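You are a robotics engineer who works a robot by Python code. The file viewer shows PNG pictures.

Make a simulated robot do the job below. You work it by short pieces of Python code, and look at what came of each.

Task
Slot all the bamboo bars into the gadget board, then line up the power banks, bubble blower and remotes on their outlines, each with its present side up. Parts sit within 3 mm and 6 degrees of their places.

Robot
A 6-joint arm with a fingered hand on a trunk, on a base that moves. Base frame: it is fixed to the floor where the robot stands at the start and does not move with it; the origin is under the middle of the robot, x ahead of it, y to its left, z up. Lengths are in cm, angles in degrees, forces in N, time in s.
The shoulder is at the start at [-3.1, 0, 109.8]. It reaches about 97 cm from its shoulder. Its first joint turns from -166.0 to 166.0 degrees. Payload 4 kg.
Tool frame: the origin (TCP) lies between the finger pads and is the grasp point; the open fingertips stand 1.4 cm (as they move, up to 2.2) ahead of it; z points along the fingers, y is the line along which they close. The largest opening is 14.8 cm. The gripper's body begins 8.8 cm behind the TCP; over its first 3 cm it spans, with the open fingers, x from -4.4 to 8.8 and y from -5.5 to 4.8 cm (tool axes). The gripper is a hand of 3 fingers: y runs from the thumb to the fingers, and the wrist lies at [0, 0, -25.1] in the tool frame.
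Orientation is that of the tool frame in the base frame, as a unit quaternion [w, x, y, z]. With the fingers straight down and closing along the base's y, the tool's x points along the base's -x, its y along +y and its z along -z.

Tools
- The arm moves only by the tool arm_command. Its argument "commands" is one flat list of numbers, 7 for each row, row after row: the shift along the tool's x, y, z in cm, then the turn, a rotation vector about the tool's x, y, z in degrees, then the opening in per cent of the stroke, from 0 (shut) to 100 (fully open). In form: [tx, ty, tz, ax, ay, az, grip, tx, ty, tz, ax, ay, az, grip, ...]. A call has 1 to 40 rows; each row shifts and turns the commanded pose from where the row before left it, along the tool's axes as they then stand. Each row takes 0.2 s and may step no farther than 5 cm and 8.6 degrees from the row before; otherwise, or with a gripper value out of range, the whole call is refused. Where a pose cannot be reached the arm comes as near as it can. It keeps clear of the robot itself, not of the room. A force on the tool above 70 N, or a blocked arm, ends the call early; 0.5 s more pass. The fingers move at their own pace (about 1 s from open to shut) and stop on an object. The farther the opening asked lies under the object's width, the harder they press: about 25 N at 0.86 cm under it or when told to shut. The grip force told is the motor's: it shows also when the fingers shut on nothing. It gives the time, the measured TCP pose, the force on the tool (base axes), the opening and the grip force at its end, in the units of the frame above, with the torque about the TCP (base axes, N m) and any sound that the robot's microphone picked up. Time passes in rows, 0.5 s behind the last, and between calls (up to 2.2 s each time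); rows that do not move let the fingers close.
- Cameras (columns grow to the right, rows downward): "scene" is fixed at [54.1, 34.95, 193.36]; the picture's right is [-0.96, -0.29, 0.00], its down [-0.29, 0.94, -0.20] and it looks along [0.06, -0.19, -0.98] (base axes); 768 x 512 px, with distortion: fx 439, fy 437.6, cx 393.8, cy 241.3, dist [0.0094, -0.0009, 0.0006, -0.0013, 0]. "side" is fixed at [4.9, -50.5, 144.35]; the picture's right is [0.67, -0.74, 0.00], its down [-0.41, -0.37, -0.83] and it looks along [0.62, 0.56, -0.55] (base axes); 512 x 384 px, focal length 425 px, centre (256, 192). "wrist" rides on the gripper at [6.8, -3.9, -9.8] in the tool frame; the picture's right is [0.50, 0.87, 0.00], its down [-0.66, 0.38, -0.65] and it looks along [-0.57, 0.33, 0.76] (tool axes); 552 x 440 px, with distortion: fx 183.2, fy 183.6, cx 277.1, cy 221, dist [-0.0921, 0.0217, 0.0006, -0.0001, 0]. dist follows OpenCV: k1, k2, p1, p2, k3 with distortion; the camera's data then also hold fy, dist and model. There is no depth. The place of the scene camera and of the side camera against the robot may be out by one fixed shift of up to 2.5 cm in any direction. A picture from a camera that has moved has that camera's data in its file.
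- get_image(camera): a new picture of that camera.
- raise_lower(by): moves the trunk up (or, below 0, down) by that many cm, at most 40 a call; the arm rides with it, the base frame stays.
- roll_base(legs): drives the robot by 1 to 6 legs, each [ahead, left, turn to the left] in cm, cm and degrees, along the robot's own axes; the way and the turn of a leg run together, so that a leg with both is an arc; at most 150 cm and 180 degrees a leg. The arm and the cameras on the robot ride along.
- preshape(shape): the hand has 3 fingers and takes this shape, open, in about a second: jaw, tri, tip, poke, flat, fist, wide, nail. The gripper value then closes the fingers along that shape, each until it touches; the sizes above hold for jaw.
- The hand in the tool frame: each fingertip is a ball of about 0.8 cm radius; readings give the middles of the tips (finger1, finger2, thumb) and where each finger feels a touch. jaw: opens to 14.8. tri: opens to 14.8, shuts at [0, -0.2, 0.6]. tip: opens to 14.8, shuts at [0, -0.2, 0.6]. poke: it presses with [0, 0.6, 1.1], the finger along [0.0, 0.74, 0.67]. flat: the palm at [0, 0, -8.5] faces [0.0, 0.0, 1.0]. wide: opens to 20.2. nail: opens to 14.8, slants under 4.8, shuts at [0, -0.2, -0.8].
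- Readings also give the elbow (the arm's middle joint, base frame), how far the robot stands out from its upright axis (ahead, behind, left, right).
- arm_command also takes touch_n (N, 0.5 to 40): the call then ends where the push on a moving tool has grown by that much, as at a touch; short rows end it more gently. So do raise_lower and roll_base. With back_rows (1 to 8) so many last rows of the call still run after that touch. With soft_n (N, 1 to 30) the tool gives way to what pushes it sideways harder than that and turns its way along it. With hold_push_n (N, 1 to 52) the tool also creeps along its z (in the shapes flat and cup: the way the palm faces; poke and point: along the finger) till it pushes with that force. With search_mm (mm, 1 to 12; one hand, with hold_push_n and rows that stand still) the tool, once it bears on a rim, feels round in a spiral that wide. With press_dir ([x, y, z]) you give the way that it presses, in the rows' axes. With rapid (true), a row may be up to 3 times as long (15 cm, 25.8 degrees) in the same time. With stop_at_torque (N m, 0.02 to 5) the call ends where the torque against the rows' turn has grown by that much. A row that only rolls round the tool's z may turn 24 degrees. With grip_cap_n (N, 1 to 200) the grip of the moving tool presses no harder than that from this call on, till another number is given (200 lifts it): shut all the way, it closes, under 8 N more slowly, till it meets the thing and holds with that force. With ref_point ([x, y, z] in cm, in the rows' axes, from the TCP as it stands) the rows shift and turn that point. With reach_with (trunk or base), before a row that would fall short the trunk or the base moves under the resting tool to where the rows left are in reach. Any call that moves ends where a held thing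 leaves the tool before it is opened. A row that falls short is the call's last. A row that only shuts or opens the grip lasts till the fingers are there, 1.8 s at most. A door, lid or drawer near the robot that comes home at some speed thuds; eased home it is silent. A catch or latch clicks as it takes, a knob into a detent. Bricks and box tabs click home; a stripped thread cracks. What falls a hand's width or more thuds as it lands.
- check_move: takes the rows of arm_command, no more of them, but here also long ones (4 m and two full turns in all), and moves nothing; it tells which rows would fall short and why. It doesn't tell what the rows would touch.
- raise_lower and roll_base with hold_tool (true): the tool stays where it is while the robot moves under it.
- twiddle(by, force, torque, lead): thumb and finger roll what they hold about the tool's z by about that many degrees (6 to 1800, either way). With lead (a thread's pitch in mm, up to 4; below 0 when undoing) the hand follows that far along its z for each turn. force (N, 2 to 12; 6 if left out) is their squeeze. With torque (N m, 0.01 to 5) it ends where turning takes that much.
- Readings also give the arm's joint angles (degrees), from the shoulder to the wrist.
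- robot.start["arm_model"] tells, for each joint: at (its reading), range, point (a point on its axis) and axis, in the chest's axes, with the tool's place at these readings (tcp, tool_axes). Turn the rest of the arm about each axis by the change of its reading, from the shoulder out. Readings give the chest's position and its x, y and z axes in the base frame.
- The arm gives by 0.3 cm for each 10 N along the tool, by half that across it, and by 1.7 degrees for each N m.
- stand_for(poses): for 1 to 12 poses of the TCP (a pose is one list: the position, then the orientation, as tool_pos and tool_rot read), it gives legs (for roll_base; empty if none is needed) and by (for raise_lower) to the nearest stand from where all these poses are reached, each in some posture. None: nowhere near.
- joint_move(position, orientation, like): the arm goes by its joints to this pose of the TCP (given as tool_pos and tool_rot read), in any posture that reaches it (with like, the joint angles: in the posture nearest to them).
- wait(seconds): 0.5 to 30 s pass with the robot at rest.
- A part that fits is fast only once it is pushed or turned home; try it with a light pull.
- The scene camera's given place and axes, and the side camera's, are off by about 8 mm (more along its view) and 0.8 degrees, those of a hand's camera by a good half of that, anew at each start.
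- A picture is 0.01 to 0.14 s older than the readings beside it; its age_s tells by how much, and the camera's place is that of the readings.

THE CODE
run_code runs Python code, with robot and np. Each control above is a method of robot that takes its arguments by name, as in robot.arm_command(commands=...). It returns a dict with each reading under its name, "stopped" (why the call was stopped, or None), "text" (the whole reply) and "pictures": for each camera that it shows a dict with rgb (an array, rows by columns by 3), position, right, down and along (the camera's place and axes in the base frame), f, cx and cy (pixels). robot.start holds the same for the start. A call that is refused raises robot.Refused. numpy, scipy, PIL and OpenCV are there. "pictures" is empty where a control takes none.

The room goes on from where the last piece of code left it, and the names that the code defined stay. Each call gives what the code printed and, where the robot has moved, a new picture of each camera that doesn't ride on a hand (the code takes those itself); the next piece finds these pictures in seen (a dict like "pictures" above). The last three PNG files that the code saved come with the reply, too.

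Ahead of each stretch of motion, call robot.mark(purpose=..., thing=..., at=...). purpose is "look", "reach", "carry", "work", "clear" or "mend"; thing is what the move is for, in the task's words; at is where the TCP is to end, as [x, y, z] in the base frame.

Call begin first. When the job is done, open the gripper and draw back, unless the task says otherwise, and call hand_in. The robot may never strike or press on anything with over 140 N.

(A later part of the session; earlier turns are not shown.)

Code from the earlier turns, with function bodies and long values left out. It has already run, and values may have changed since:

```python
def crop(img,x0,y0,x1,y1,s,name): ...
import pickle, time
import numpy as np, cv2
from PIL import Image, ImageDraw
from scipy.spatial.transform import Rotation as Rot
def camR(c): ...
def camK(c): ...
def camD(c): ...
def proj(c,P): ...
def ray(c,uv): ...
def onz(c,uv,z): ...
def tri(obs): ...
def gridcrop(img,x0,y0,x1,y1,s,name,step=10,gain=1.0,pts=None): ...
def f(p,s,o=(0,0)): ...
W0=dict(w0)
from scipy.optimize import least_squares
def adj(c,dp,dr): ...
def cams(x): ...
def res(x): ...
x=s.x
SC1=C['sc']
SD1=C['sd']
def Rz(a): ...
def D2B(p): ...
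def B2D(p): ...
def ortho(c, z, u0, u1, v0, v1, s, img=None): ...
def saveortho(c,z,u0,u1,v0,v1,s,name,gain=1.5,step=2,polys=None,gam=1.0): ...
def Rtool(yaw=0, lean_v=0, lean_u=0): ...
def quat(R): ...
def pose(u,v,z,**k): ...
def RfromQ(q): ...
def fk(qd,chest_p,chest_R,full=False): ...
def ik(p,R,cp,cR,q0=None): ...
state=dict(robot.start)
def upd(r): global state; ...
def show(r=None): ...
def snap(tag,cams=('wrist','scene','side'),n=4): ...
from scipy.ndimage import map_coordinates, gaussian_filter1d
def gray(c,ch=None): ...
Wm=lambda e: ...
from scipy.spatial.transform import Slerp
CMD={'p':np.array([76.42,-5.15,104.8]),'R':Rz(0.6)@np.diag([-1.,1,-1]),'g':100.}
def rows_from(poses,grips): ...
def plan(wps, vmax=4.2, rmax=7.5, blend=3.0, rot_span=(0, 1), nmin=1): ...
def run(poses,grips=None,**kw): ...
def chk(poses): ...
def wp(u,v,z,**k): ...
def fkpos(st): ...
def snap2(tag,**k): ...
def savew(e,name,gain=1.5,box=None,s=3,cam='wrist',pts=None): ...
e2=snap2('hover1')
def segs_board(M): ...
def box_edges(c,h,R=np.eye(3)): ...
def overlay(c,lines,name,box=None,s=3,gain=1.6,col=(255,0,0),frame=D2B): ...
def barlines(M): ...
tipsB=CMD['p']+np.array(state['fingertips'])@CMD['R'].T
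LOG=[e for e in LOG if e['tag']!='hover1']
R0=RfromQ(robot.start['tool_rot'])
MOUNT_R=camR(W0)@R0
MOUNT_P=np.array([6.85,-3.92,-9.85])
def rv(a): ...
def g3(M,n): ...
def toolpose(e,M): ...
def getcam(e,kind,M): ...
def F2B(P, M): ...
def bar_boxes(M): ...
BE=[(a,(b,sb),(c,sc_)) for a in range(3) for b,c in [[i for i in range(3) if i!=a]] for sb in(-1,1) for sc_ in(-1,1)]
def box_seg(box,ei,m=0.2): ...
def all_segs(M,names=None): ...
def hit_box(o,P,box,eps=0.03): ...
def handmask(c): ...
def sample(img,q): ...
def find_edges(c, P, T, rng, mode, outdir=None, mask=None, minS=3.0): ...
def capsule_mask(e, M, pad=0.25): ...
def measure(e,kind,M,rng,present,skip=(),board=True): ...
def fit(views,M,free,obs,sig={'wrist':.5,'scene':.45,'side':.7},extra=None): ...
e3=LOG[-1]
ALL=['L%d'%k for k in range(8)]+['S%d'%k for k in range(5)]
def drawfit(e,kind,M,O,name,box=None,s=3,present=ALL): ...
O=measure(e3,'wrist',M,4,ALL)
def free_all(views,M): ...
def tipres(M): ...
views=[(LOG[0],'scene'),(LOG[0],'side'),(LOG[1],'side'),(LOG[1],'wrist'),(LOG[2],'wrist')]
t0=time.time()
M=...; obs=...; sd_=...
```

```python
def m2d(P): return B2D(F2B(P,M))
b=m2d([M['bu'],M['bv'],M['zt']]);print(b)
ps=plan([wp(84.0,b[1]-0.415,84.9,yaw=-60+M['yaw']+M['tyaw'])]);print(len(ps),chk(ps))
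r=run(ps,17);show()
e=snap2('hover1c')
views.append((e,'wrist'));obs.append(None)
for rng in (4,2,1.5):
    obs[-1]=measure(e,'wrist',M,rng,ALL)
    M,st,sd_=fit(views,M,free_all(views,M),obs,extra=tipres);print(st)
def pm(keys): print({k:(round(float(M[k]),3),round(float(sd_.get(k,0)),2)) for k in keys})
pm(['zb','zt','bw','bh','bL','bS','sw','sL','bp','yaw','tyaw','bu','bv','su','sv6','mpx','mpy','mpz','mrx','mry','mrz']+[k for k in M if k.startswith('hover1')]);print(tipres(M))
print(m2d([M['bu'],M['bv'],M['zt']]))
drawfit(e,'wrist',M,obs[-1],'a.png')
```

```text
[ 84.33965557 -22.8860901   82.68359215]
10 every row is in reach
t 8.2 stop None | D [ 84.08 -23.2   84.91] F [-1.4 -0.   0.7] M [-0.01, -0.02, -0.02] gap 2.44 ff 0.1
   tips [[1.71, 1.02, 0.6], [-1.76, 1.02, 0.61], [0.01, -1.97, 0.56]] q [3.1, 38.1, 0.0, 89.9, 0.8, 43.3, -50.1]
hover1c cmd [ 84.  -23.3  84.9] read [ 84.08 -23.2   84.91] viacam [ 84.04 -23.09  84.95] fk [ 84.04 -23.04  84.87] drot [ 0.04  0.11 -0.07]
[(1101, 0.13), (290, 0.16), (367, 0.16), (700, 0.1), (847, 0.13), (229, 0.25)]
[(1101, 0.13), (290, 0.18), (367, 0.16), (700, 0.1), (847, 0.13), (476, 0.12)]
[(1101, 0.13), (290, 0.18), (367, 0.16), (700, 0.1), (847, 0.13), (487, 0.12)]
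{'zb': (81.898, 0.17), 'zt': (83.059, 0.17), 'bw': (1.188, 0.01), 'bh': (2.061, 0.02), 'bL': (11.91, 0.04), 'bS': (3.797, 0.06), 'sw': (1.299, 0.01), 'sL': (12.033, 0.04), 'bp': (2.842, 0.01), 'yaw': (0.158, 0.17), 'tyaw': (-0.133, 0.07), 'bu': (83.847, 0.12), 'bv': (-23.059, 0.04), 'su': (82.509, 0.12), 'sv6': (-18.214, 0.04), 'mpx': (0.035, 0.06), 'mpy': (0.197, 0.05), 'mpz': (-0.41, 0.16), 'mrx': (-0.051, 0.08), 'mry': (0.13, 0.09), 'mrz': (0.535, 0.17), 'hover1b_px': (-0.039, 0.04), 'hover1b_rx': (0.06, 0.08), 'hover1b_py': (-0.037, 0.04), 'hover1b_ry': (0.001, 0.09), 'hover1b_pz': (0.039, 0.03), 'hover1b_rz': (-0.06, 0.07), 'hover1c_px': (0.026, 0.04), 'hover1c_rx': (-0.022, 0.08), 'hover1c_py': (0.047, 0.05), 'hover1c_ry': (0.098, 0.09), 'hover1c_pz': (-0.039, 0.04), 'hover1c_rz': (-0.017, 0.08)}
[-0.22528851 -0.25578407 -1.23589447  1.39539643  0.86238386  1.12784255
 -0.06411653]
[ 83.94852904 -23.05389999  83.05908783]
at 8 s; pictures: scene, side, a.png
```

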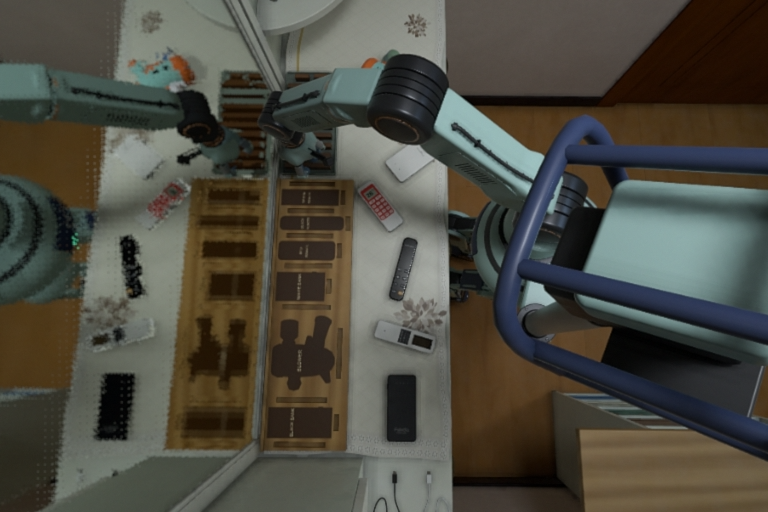

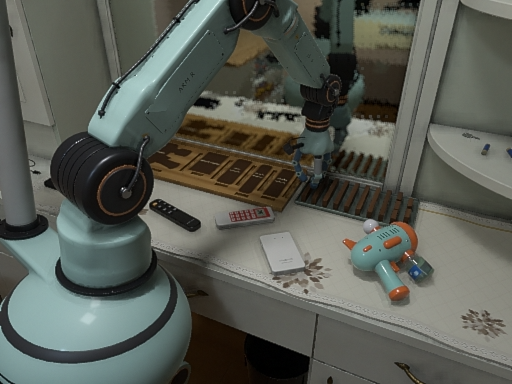

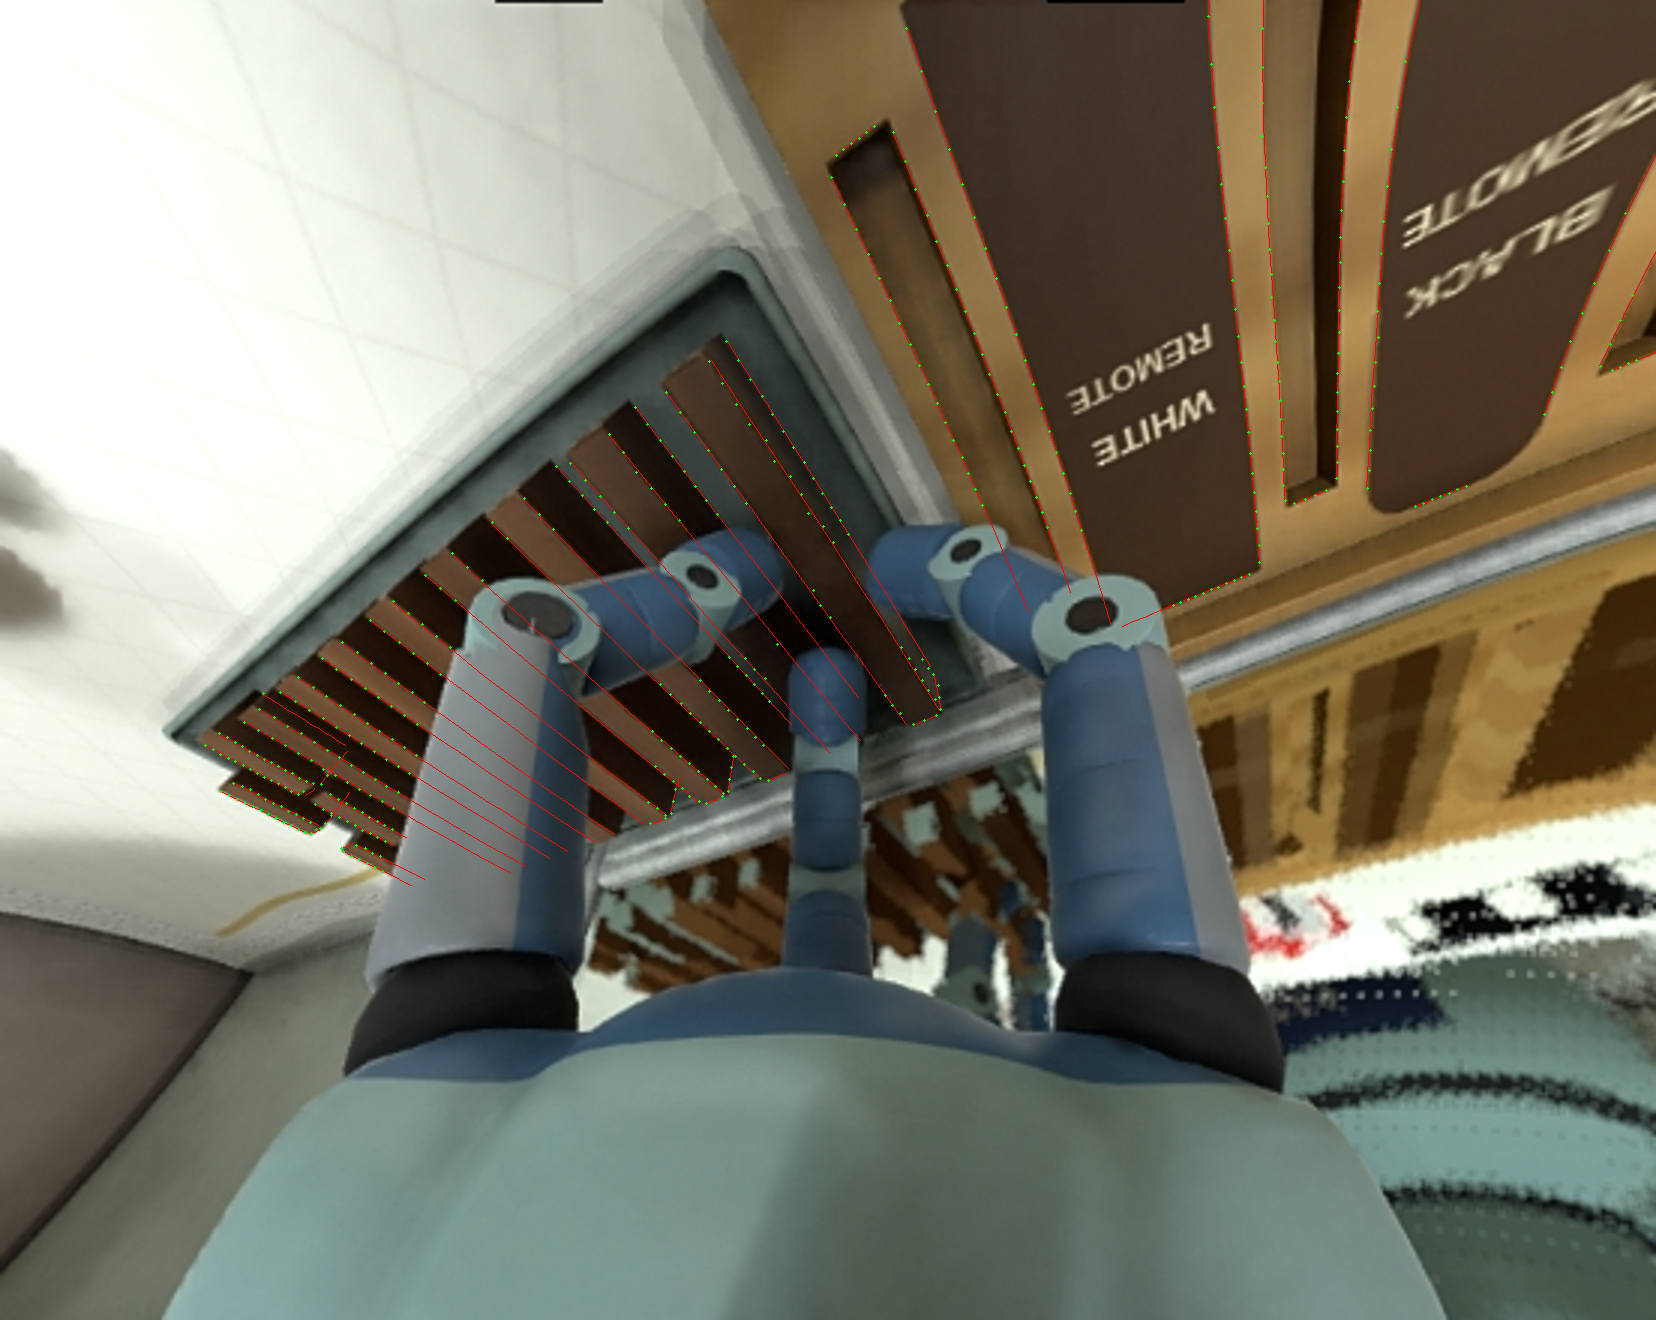

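```python
r=upd(robot.wait(seconds=0.5));show();print(r['text'])
e4=snap2('hover1d',cams=('wrist',),n=2);LOG.pop()
print(np.abs(e4['wrist']['rgb']-e['wrist']['rgb']).mean())
SCc=getcam(LOG[0],'scene',M);SDc=getcam(LOG[0],'side',M)
for n,a,b in [('FR',(353.3,180),(191.5,178)),('FL',(346,450),(166,448))]:
    A=B2D(onz(SCc,a,M['zb']));Bq=B2D(onz(SCc,b,M['zb']));print(n,A,Bq,(A+Bq)/2)
# finger joints (tool axes) from pins in the wrist picture
cT=dict(W0);cT['position']=MOUNT_P+g3(M,'mp');cT['right'],cT['down'],cT['along']=MOUNT_R@rv(g3(M,'mr')).T
def pin(uv,az,h):
    d=np.array([np.cos(np.radians(az)),np.sin(np.radians(az)),0]);n=np.array([-d[1],d[0],0]);n*=np.sign(n@cT['position'])
    r_=ray(cT,uv);t=(h-n@cT['position'])/(n@r_);P=cT['position']+t*r_;return np.round([P@d,P[2]],2)
for h in (0.9,1.1): print(h,'f1',pin((363.2,204.1),30,h),pin((321.2,182.7),30,h),'th',pin((178.5,204.2),270,h+.1),pin((233.7,191.5),270,h+.1))
# slot depth from the wall's foot in this picture
cw=getcam(e,'wrist',M);oD=B2D(cw['position'])
for uv in [(1319/3-.5,420/3-.5),(1316/3-.5,200/3-.5)]:
    d=B2D(ray(cw,uv));vw=m2d([82,M['sv5']+M['sw']/2,0])[1];t=(vw-oD[1])/d[1];print('foot',oD+t*d,M['zb']-(oD+t*d)[2])
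savew(e,'a.png',2.5,(280,100,350,210),10,'side')
saveortho(SCc,80.6,60,96,40,62,35,'b.png',gain=1.8)
```

```text
t 8.7 stop None | D [ 84.08 -23.21  84.91] F [ 1.  -0.3  0.8] M [0.0, -0.02, 0.0] gap 2.44 ff 0.1
   tips [[1.71, 1.02, 0.6], [-1.76, 1.02, 0.61], [0.01, -1.97, 0.56]] q [3.2, 38.1, 0.0, 89.9, 0.8, 43.3, -50.2]
time_s: 8.7
tool_pos: [87.2, 2.01, 84.91]
tool_rot: [0.0, 0.366, 0.93, 0.001]
contact_force: [1.0, 0.0, 0.8]
mean force: [0.35, 0.43, -0.03]
moment: [0.0, -0.02, 0.0]
finger_gap: 2.44
finger_force: 0.1
shape: jaw
fingertips: [[1.71, 1.02, 0.6], [-1.76, 1.02, 0.61], [0.01, -1.97, 0.56]]
joint angles: [3.2, 38.1, 0.0, 89.9, 0.8, 43.3, -50.2]
elbow: [60.72, 3.5, 132.47]
trunk travel left (down, up): [-25.0, 6.7]
robot x, y, heading: [34.01, 4.34, 0.6]
stands out: [59.4, 29.3, 34.5, 26.0]
chest position: [27.91, 4.59, 110.24]
chest axes: [[0.988, 0.0091, -0.1542], [-0.0092, 1.0, 0.0], [0.1541, 0.0014, 0.988]]
hover1d cmd [ 84.  -23.3  84.9] read [ 84.08 -23.21  84.91] viacam [ 84.04 -23.12  84.95] fk [ 84.01 -23.14  84.86] drot [ 0.11 -0.04  0.04]
2.8127713
FR [ 71.73693751 -19.32384629  81.89756689] [114.02883756 -19.26996689  81.89756689] [ 92.88288753 -19.29690659  81.89756689]
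FL [71.43528592 46.92358342 81.89756689] [113.26569076  46.78954105  81.89756689] [92.35048834 46.85656224 81.89756689]
0.9 f1 [ 5.03 -3.94] [ 3.69 -0.88] th [ 5.18 -4.06] [ 3.16 -1.48]
1.1 f1 [ 5.   -4.16] [ 3.7  -1.21] th [ 5.13 -4.27] [ 3.18 -1.78]
foot [ 86.86038076 -10.29938026  81.23836493] 0.6592019589047169
foot [ 81.8879569  -10.29938026  81.18098046] 0.7165864220933429
at 9 s; pictures: scene, side, a.png, b.png
```

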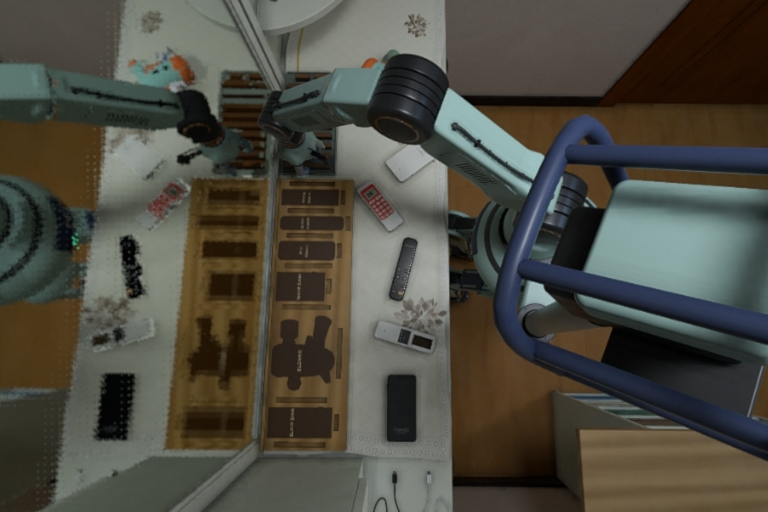

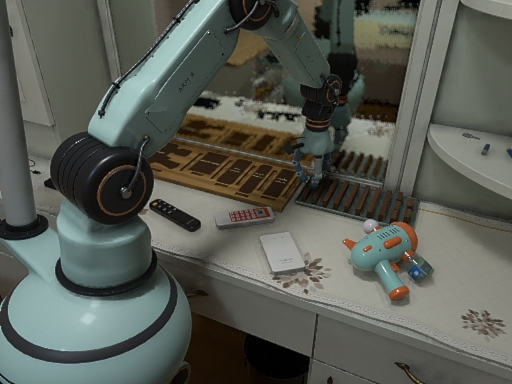

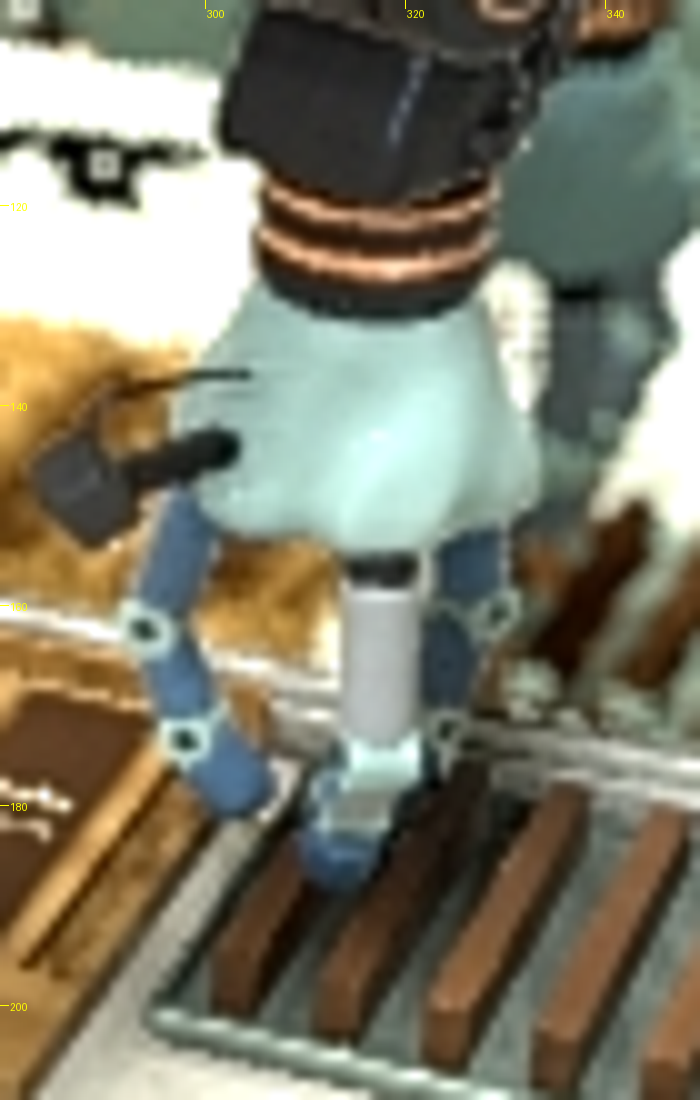

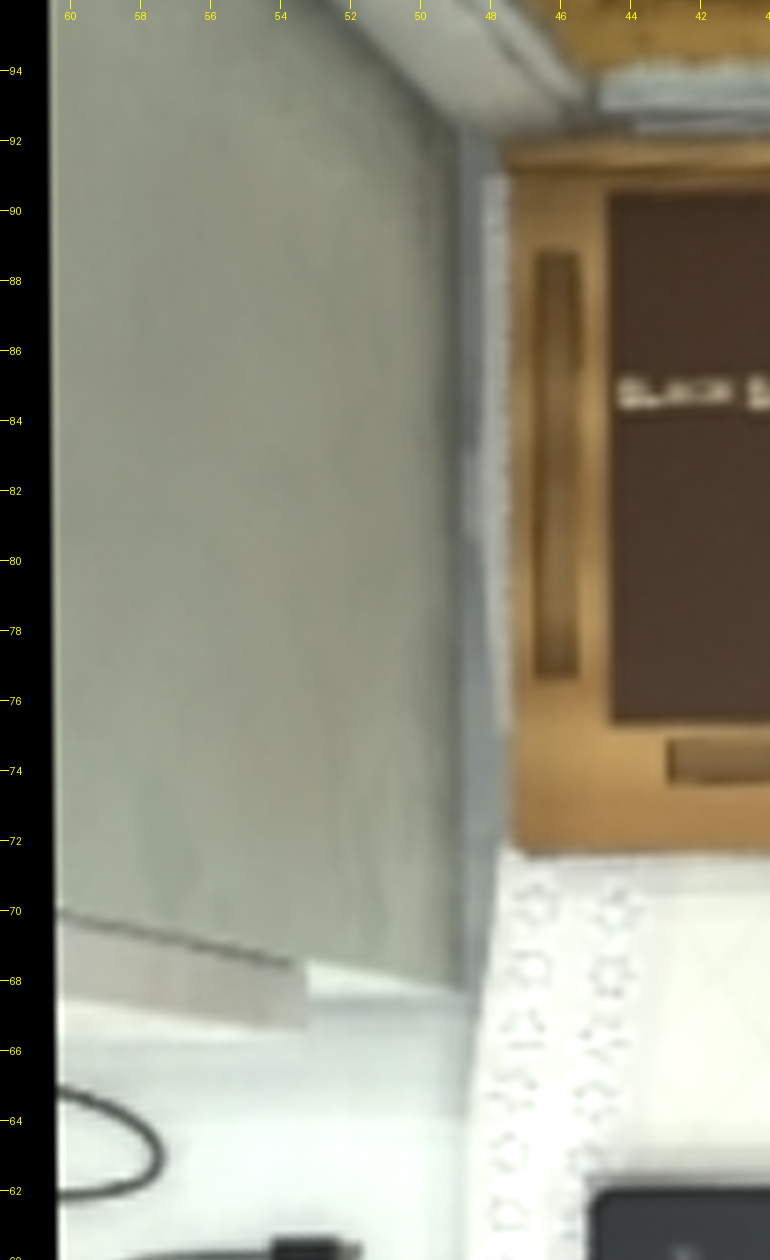

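```python
def fused(e):
    st=e['state'];R=e['cmd']['R'];pc=np.array(e['wrist']['position'])-R@MOUNT_P
    Rc=camR(e['wrist']).T@MOUNT_R
    p=0.3*e['cmd']['p']+0.35*np.array(st['tool_pos'])+0.35*pc
    dr=0.3*Rot.from_matrix(RfromQ(st['tool_rot'])@R.T).as_rotvec()+0.3*Rot.from_matrix(Rc@R.T).as_rotvec()
    return p-e['cmd']['p'],np.degrees(dr)
_fa=free_all
def free_all(views,M):
    F=_fa(views,M)
    for e,kind in views:
        if kind=='wrist':
            dp,dr=fused(e)
            for i,a in enumerate('xyz'): F[e['tag']+'_p'+a]=(dp[i],.055);F[e['tag']+'_r'+a]=(dr[i],.1)
    return F
LOG.append(e4);views[-1]=(e4,'wrist')
for a in 'xyz': M['hover1d_p'+a]=M['hover1c_p'+a];M['hover1d_r'+a]=M['hover1c_r'+a]
for rng in (2,1.5):
    obs[-1]=measure(e4,'wrist',M,rng,ALL);obs[-2]=measure(*views[-2],M,rng,ALL)
    M,st,sd_=fit(views,M,free_all(views,M),obs,extra=tipres);print(st)
pm(['zb','zt','bw','bh','bL','bS','sw','sL','bp','yaw','tyaw','bu','bv','su','sv6','mpx','mpy','mpz','mrx','mry','mrz']+[k for k in M if k.startswith('hover1d')]);print(tipres(M))
b=m2d([M['bu'],M['bv'],M['zt']]);pa,Ra=toolpose(e4,M);print('bar',b,'tcp',B2D(pa),'tips',B2D(pa+np.array(state['fingertips'])@Ra.T))
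```

```text
[(1101, 0.14), (290, 0.18), (367, 0.17), (700, 0.1), (890, 0.13), (485, 0.12)]
[(1101, 0.13), (290, 0.18), (367, 0.17), (700, 0.1), (866, 0.13), (487, 0.12)]
{'zb': (81.791, 0.17), 'zt': (82.959, 0.17), 'bw': (1.186, 0.01), 'bh': (2.066, 0.02), 'bL': (11.915, 0.03), 'bS': (3.763, 0.07), 'sw': (1.299, 0.01), 'sL': (12.034, 0.04), 'bp': (2.843, 0.01), 'yaw': (0.234, 0.16), 'tyaw': (-0.164, 0.07), 'bu': (83.892, 0.12), 'bv': (-23.017, 0.04), 'su': (82.556, 0.12), 'sv6': (-18.17, 0.04), 'mpx': (-0.068, 0.07), 'mpy': (0.217, 0.05), 'mpz': (-0.325, 0.16), 'mrx': (-0.022, 0.07), 'mry': (0.107, 0.08), 'mrz': (0.389, 0.16), 'hover1d_px': (0.032, 0.04), 'hover1d_rx': (0.02, 0.07), 'hover1d_py': (0.129, 0.05), 'hover1d_ry': (0.084, 0.08), 'hover1d_pz': (-0.034, 0.04), 'hover1d_rz': (0.013, 0.07)}
[ 0.11355269 -0.28886491 -1.01492808  1.18183557  0.8756382   0.90842456
 -0.15744257]
bar [ 84.04332717 -23.00901692  82.95886296] tcp [ 84.06763858 -23.18667991  84.86585461] tips [[ 84.08629002 -21.19522017  84.26732289]
 [ 85.83470844 -24.19252261  84.25279296]
 [ 82.36022603 -24.1702498   84.30734527]]
at 9 s; pictures: none, as the robot has not moved
```

```python
def line(dD,n,R=None,ease=False):
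    # straight rows from the commanded pose by dD (dresser axes)
    p0,R0_=CMD['p'],CMD['R'];R=R0_ if R is None else R;sl=Slerp([0,1],Rot.from_matrix([R0_,R]))
    return [(p0+D2B(dD)*t,sl(t).as_matrix()) for t in np.arange(1,n+1)/n]
def seq(steps,R=None):
    p=CMD['p'].copy();out=[]
    for d in steps: p=p+D2B(d);out.append((p,CMD['R'] if R is None else R))
    return out
Rg=Rtool(yaw=-60+M['yaw']+M['tyaw'])
ps=seq([(0,-.23,-.35),(0,0,-.35),(0,0,-.3),(0,0,-.2),(0,0,-.2),(0,0,-.1)],Rg)
r=run(ps,17,touch_n=3);print(r['text'])
e=snap2('grasp1a')
O=measure(e,'wrist',M,2,ALL);drawfit(e,'wrist',M,O,'a.png',(130,80,420,290),5)
savew(e,'b.png',2.5,(285,160,345,210),16,'side')
```

```text
time_s: 10.2
tool_pos: [87.13, 1.67, 83.57]
tool_rot: [0.0, 0.366, 0.93, 0.001]
contact_force: [-0.2, 1.0, -1.4]
moment: [0.0, 0.03, -0.01]
finger_gap: 2.46
finger_force: 0.1
shape: jaw
fingertips: [[1.88, 0.97, 0.61], [-1.76, 1.02, 0.61], [0.01, -1.97, 0.56]]
joint angles: [3.5, 39.6, 0.0, 89.8, 0.9, 41.9, -50.6]
elbow: [61.53, 3.44, 131.92]
joints allow a turn about the tool's z of: [220.0, -120.0]
trunk travel left (down, up): [-25.0, 6.7]
robot x, y, heading: [34.01, 4.34, 0.6]
stands out: [59.4, 29.3, 34.5, 26.0]
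chest position: [27.92, 4.59, 110.24]
chest axes: [[0.988, 0.0091, -0.1542], [-0.0092, 1.0, 0.0], [0.1542, 0.0014, 0.988]]
grasp1a cmd [ 84.   -23.53  83.4 ] read [ 83.91 -23.51  83.57] viacam [ 83.76 -23.47  83.53] fk [ 83.94 -23.43  83.44] drot [ 0.11 -0.04  0.21]
at 10 s; pictures: scene, side, a.png, b.png
```

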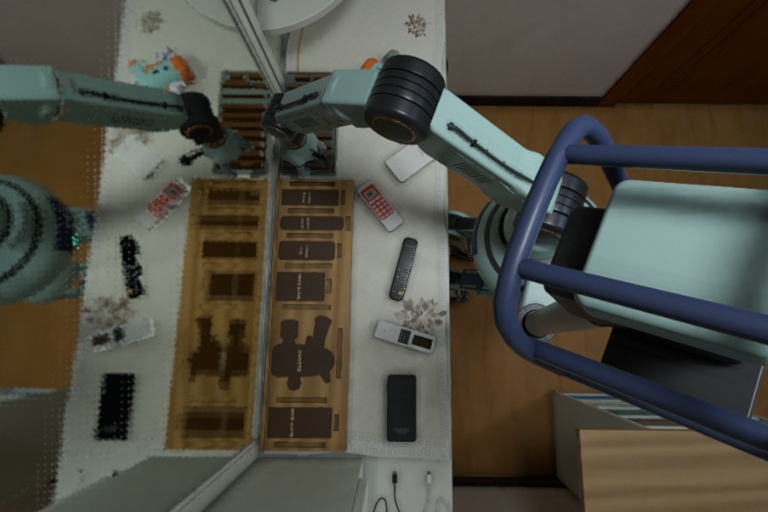

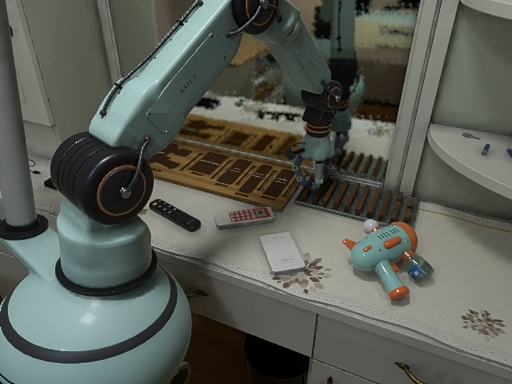

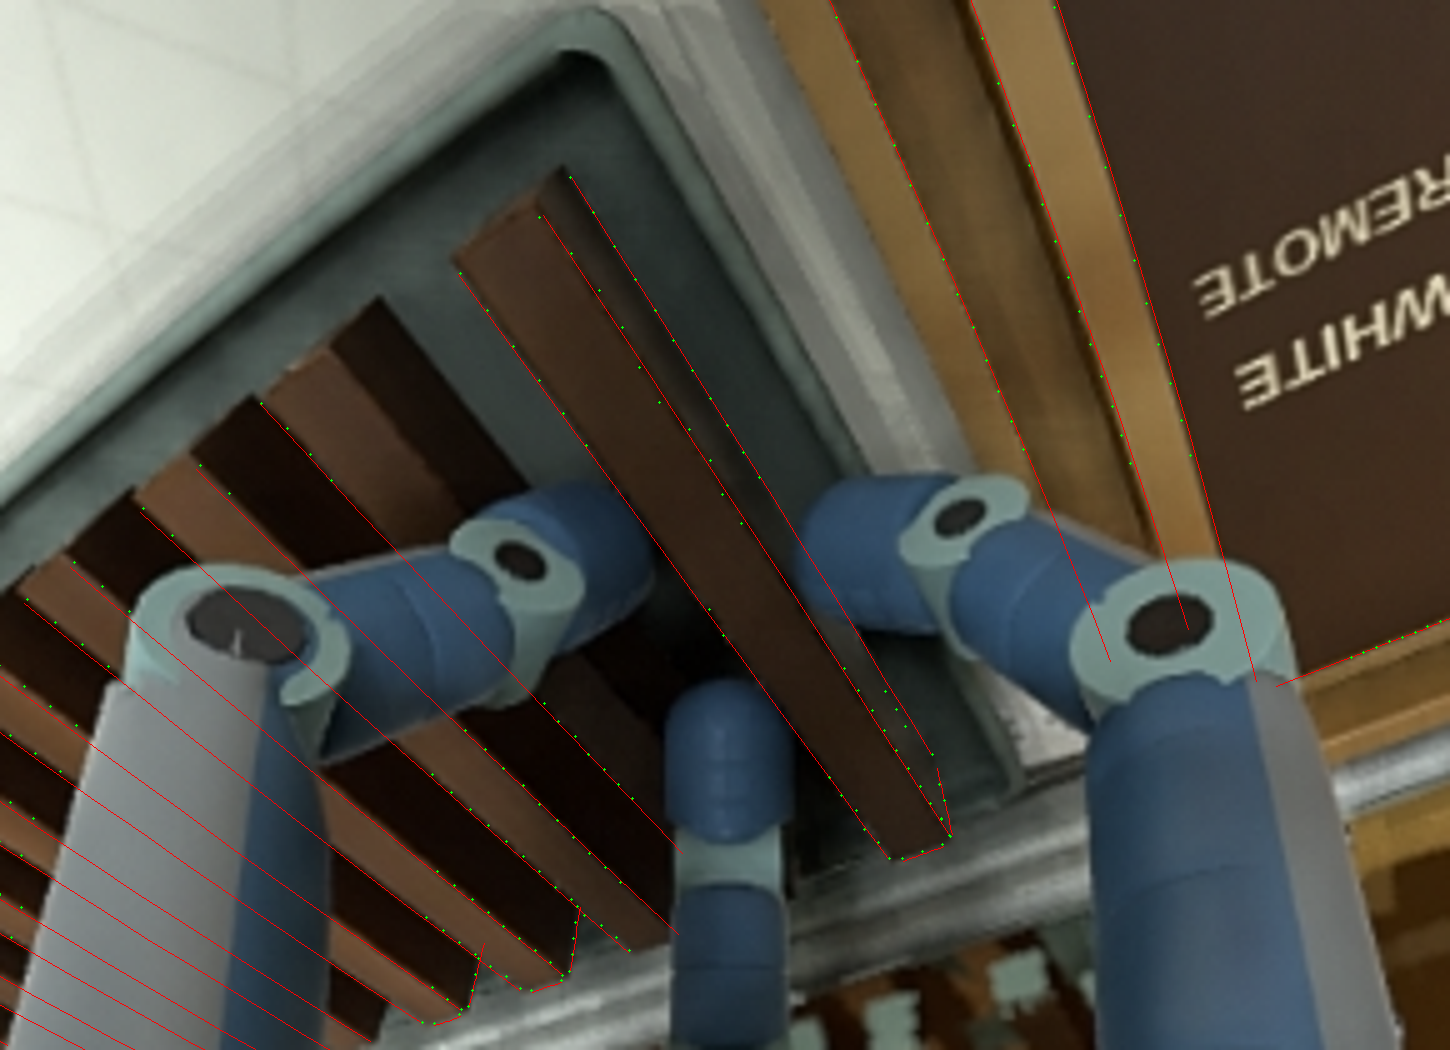

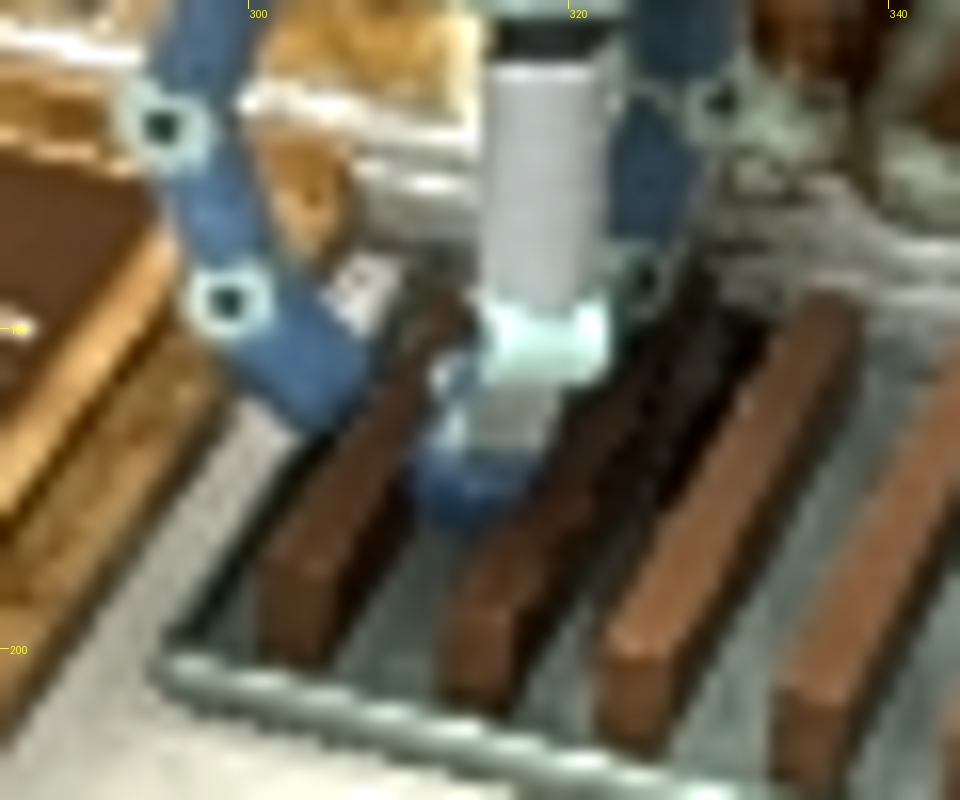

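```python
def fitpose(e,M,present,rngs=(2.5,1.5),skip=()):
    t=e['tag'];dp,dr=fused(e);F={}
    M=dict(M)
    for i,a in enumerate('xyz'):
        F[t+'_p'+a]=(dp[i],.15);F[t+'_r'+a]=(dr[i],.25);M[t+'_p'+a]=dp[i];M[t+'_r'+a]=dr[i]
    for rng in rngs:
        O=measure(e,'wrist',M,rng,present,skip);M,st,s_=fit([(e,'wrist')],M,F,[O])
    print(' pose',t,st,'actual-cmd',np.round(B2D(g3(M,t+'_p')),3),'rot',np.round(B2D(g3(M,t+'_r')),2),'sd',np.round([s_[k] for k in F],2))
    return M,O
M,O=fitpose(e,M,[k for k in ALL if k!='L1'])
B=bar_boxes(M);L=sum([box_edges(*B[k]) for k in ('L0','L1','L2')],[])
overlay(getcam(e,'wrist',M),L,'a.png',(150,90,350,270),7,gain=3,frame=lambda P:F2B(P,M))
pa,Ra=toolpose(e,M);print('tips',B2D(pa+np.array(state['fingertips'])@Ra.T))
```

```text
pose grasp1a [(441, 0.15)] actual-cmd [-0.039  0.025  0.095] rot [0.06 0.17 0.23] sd [0.01 0.02 0.01 0.08 0.   0.03]
tips [[ 83.8477531  -21.39327208  82.88761962]
 [ 85.72734358 -24.51082949  82.8789334 ]
 [ 82.25293717 -24.49116131  82.93904385]]
at 10 s; pictures: a.png
```

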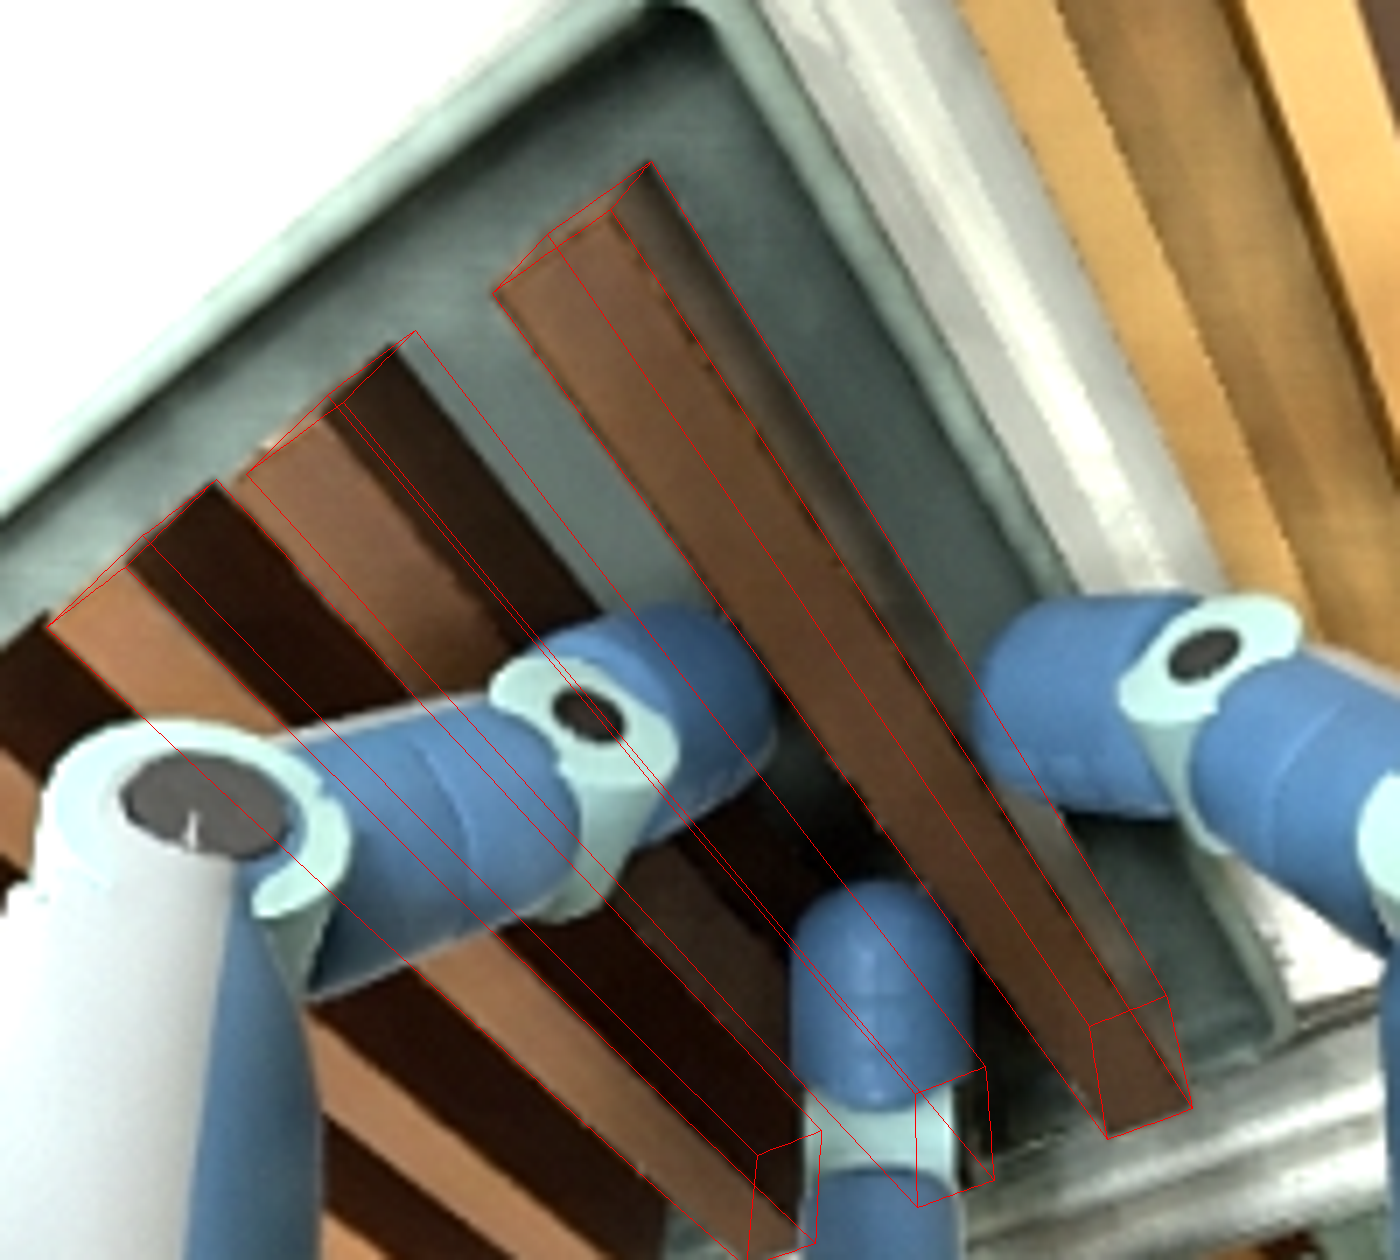

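```python
ps=seq([(0,.08,-.12),(0,.07,-.12),(0,0,0),(0,0,0)],Rg)
r=run(ps,[17,17,17,0],grip_cap_n=7);print(r['text'])
e=snap2('grasp1b')
M,O=fitpose(e,M,[k for k in ALL if k not in('L0','L1')])
B=bar_boxes(M);L=sum([box_edges(*B[k]) for k in ('L0','L1','L2')],[])
overlay(getcam(e,'wrist',M),L,'a.png',(150,90,350,270),7,gain=3,frame=lambda P:F2B(P,M))
pa,Ra=toolpose(e,M);print('tips',B2D(pa+np.array(state['fingertips'])@Ra.T))
```

```text
time_s: 11.8
tool_pos: [87.22, 1.87, 83.29]
tool_rot: [0.0, 0.366, 0.93, 0.001]
contact_force: [-0.2, 0.8, 0.6]
mean force: [0.15, 0.07, 0.3]
moment: [0.02, -0.01, 0.0]
finger_gap: 1.35
finger_force: 3.3
shape: jaw
fingertips: [[1.68, 0.93, 0.69], [-1.12, 0.55, 0.75], [0.03, -1.63, 0.65]]
touch: [[1.11, 0.63, 0.65], [-0.52, 0.82, 0.73], -]
joint angles: [3.3, 39.8, 0.0, 89.8, 0.9, 41.6, -50.4]
elbow: [61.83, 3.15, 131.66]
joints allow a turn about the tool's z of: [220.0, -120.0]
trunk travel left (down, up): [-25.0, 6.7]
robot x, y, heading: [34.01, 4.34, 0.6]
stands out: [58.7, 29.3, 34.5, 26.0]
chest position: [27.91, 4.59, 110.24]
chest axes: [[0.988, 0.0091, -0.1541], [-0.0092, 1.0, 0.0], [0.1541, 0.0014, 0.988]]
grasp1b cmd [ 84.   -23.38  83.16] read [ 84.06 -23.35  83.29] viacam [ 83.96 -23.32  83.21] fk [ 84.04 -23.25  83.24] drot [ 0.11 -0.04  0.21]
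 pose grasp1b [(388, 0.15)] actual-cmd [0.026 0.046 0.053] rot [0.07 0.18 0.21] sd [0.01 0.03 0.01 0.08 0.01 0.04]
tips [[ 83.97976934 -21.41449559  82.52591801]
 [ 85.06316199 -24.02406144  82.45938651]
 [ 82.60104169 -24.13021219  82.56706958]]
at 12 s; pictures: scene, side, a.png
```

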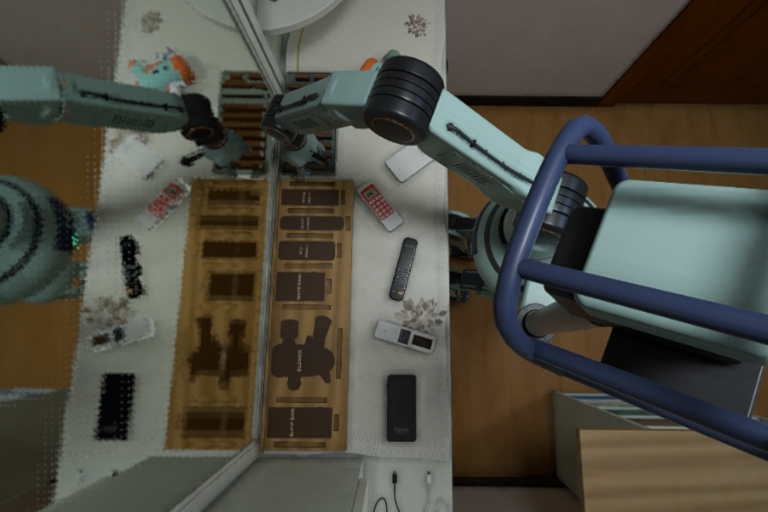

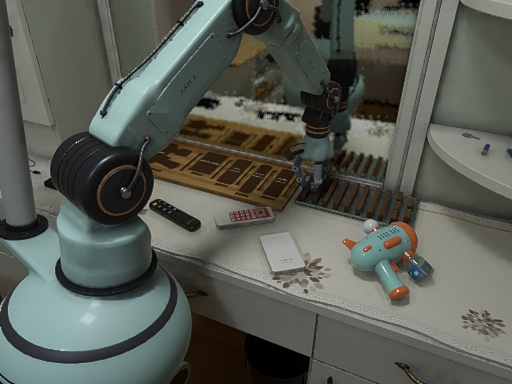

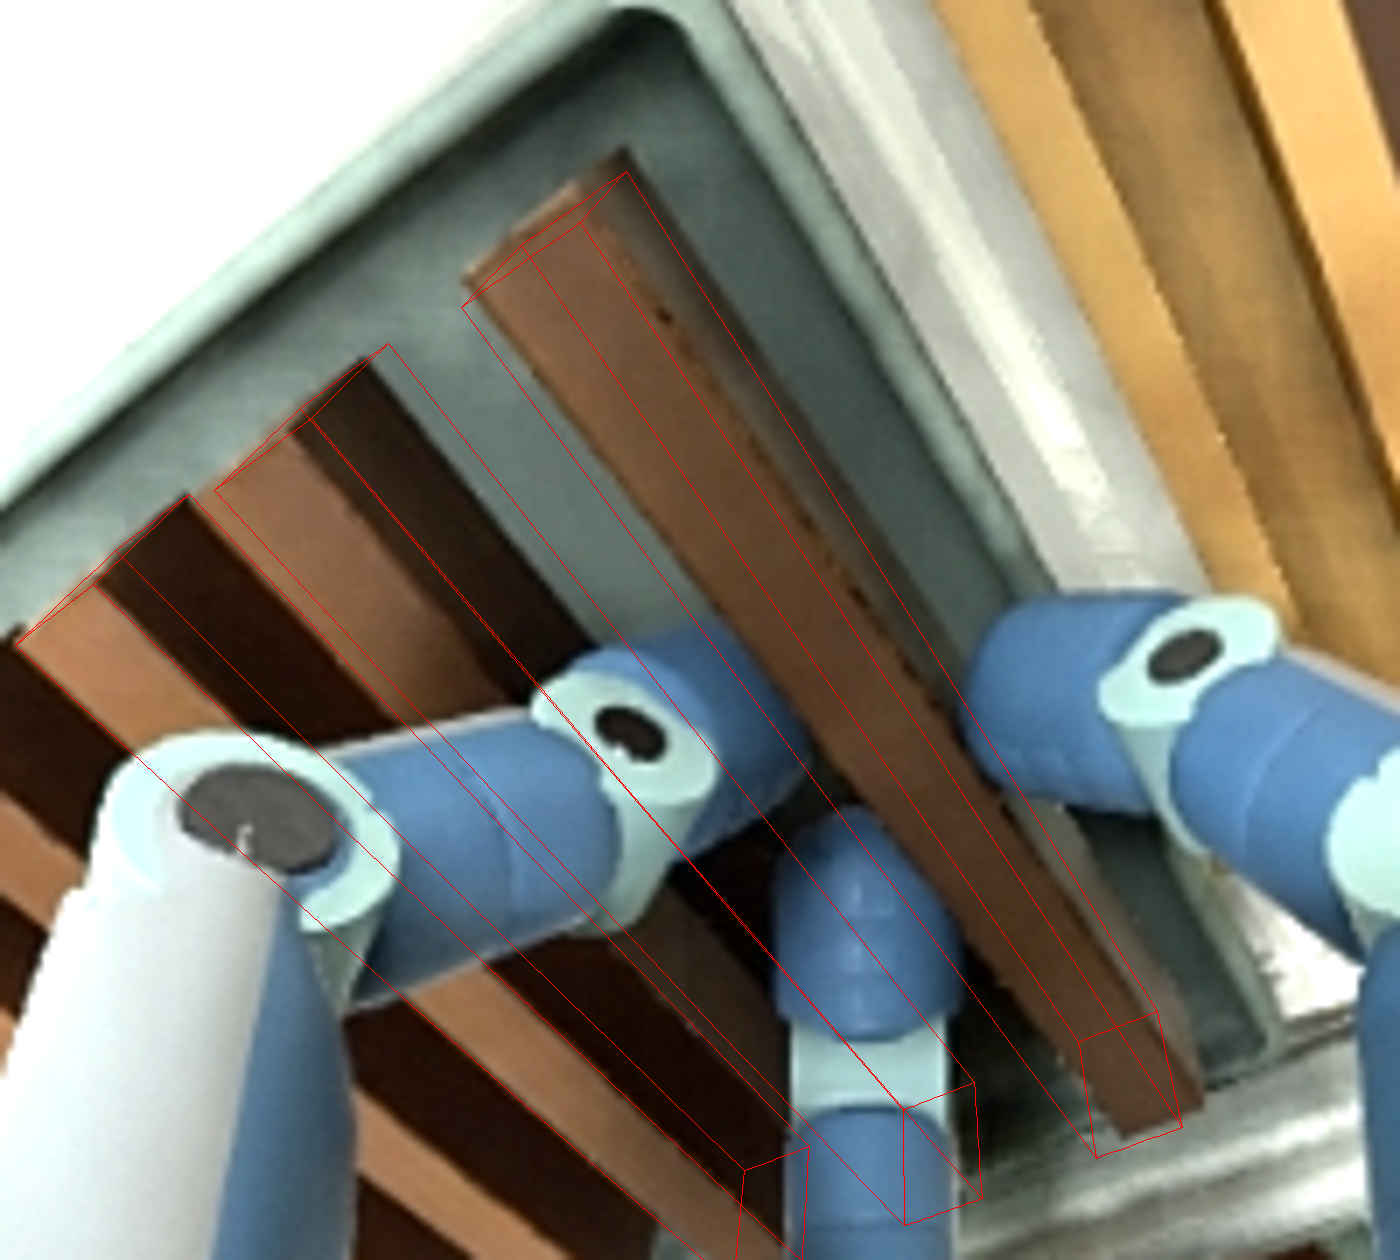

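```python
r=upd(robot.wait(seconds=0.5));show();print(r.get('touch'))
```

```text
t 12.4 stop None | D [ 84.06 -23.35  83.27] F [0.  0.5 0.1] M [0.0, -0.04, -0.01] gap 1.36 ff 7.2
   tips [[1.48, 0.94, 0.66], [-0.71, 0.02, 0.38], [-0.05, -1.27, 0.46]] q [3.3, 39.8, 0.0, 89.8, 0.9, 41.6, -50.4]
[[1.0, 0.57, 0.51], [-0.26, 0.18, 0.51], [0.34, -0.85, 0.39]]
at 12 s; pictures: scene, side
```

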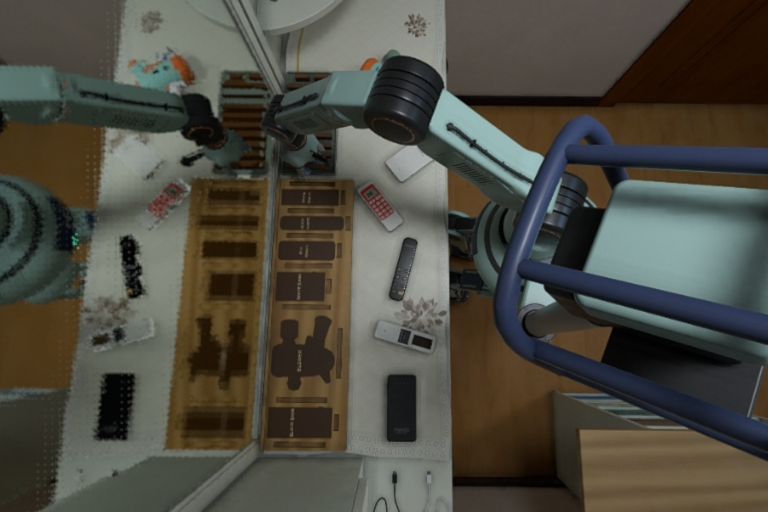

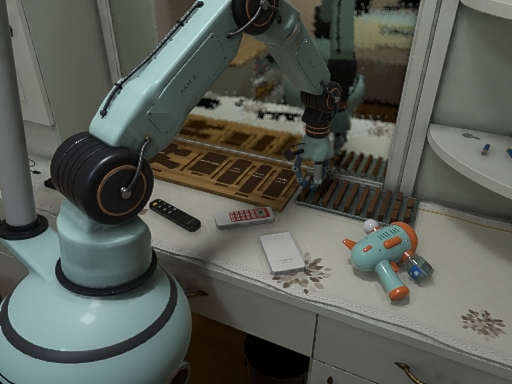

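```python
def slotD(k):
    return m2d([M['su'],M['sv%d'%k],M['zb']])
s6=slotD(6);print(s6)
c0=B2D(CMD['p']);yw=-60+M['yaw']
tgt=[s6[0]-0.05,s6[1]-0.55,c0[2]+(M['zb']-(M['zt']-M['bh']))+0.9]
ps=plan([(D2B(c0+[0,0.2,2.6]),CMD['R']),wp(tgt[0],tgt[1],tgt[2]+.9,yaw=yw),wp(*tgt,yaw=yw)],vmax=2.0,blend=1.5);ps+=[ps[-1]]*2;print(len(ps),chk(ps),tgt)
robot.mark(purpose='carry',thing='bamboo bar',at=list(map(float,D2B([tgt[0],tgt[1],tgt[2]-1.6]))))
r=run(ps,0);show();print(r.get('touch'))
e=snap2('over6')
savew(e,'a.png',2.2,(120,40,440,300),5)
savew(e,'b.png',2.5,(260,140,330,210),14,'side')
```

```text
[ 82.68789604 -18.16771855  81.79060866]
8 every row is in reach [np.float64(82.63789603596383), np.float64(-18.71771854958923), np.float64(84.958000756949)]
t 14.2 stop None | D [ 82.67 -18.56  85.08] F [ 0.2 -0.1  0.4] M [0.01, -0.01, 0.02] gap 1.35 ff 7.1
   tips [[1.61, 0.8, 0.58], [-0.71, 0.02, 0.38], [-0.05, -1.27, 0.46]] q [-1.0, 34.8, 0.0, 96.6, -0.1, 39.9, -45.4]
[[1.16, 0.55, 0.47], [-0.2, 0.26, 0.38], [0.45, -0.74, 0.38]]
over6 cmd [ 82.64 -18.72  84.96] read [ 82.67 -18.56  85.08] viacam [ 82.62 -18.61  85.17] fk [ 82.56 -18.51  85.02] drot [ 0.11 -0.04  0.05]
at 14 s; pictures: scene, side, a.png, b.png
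```

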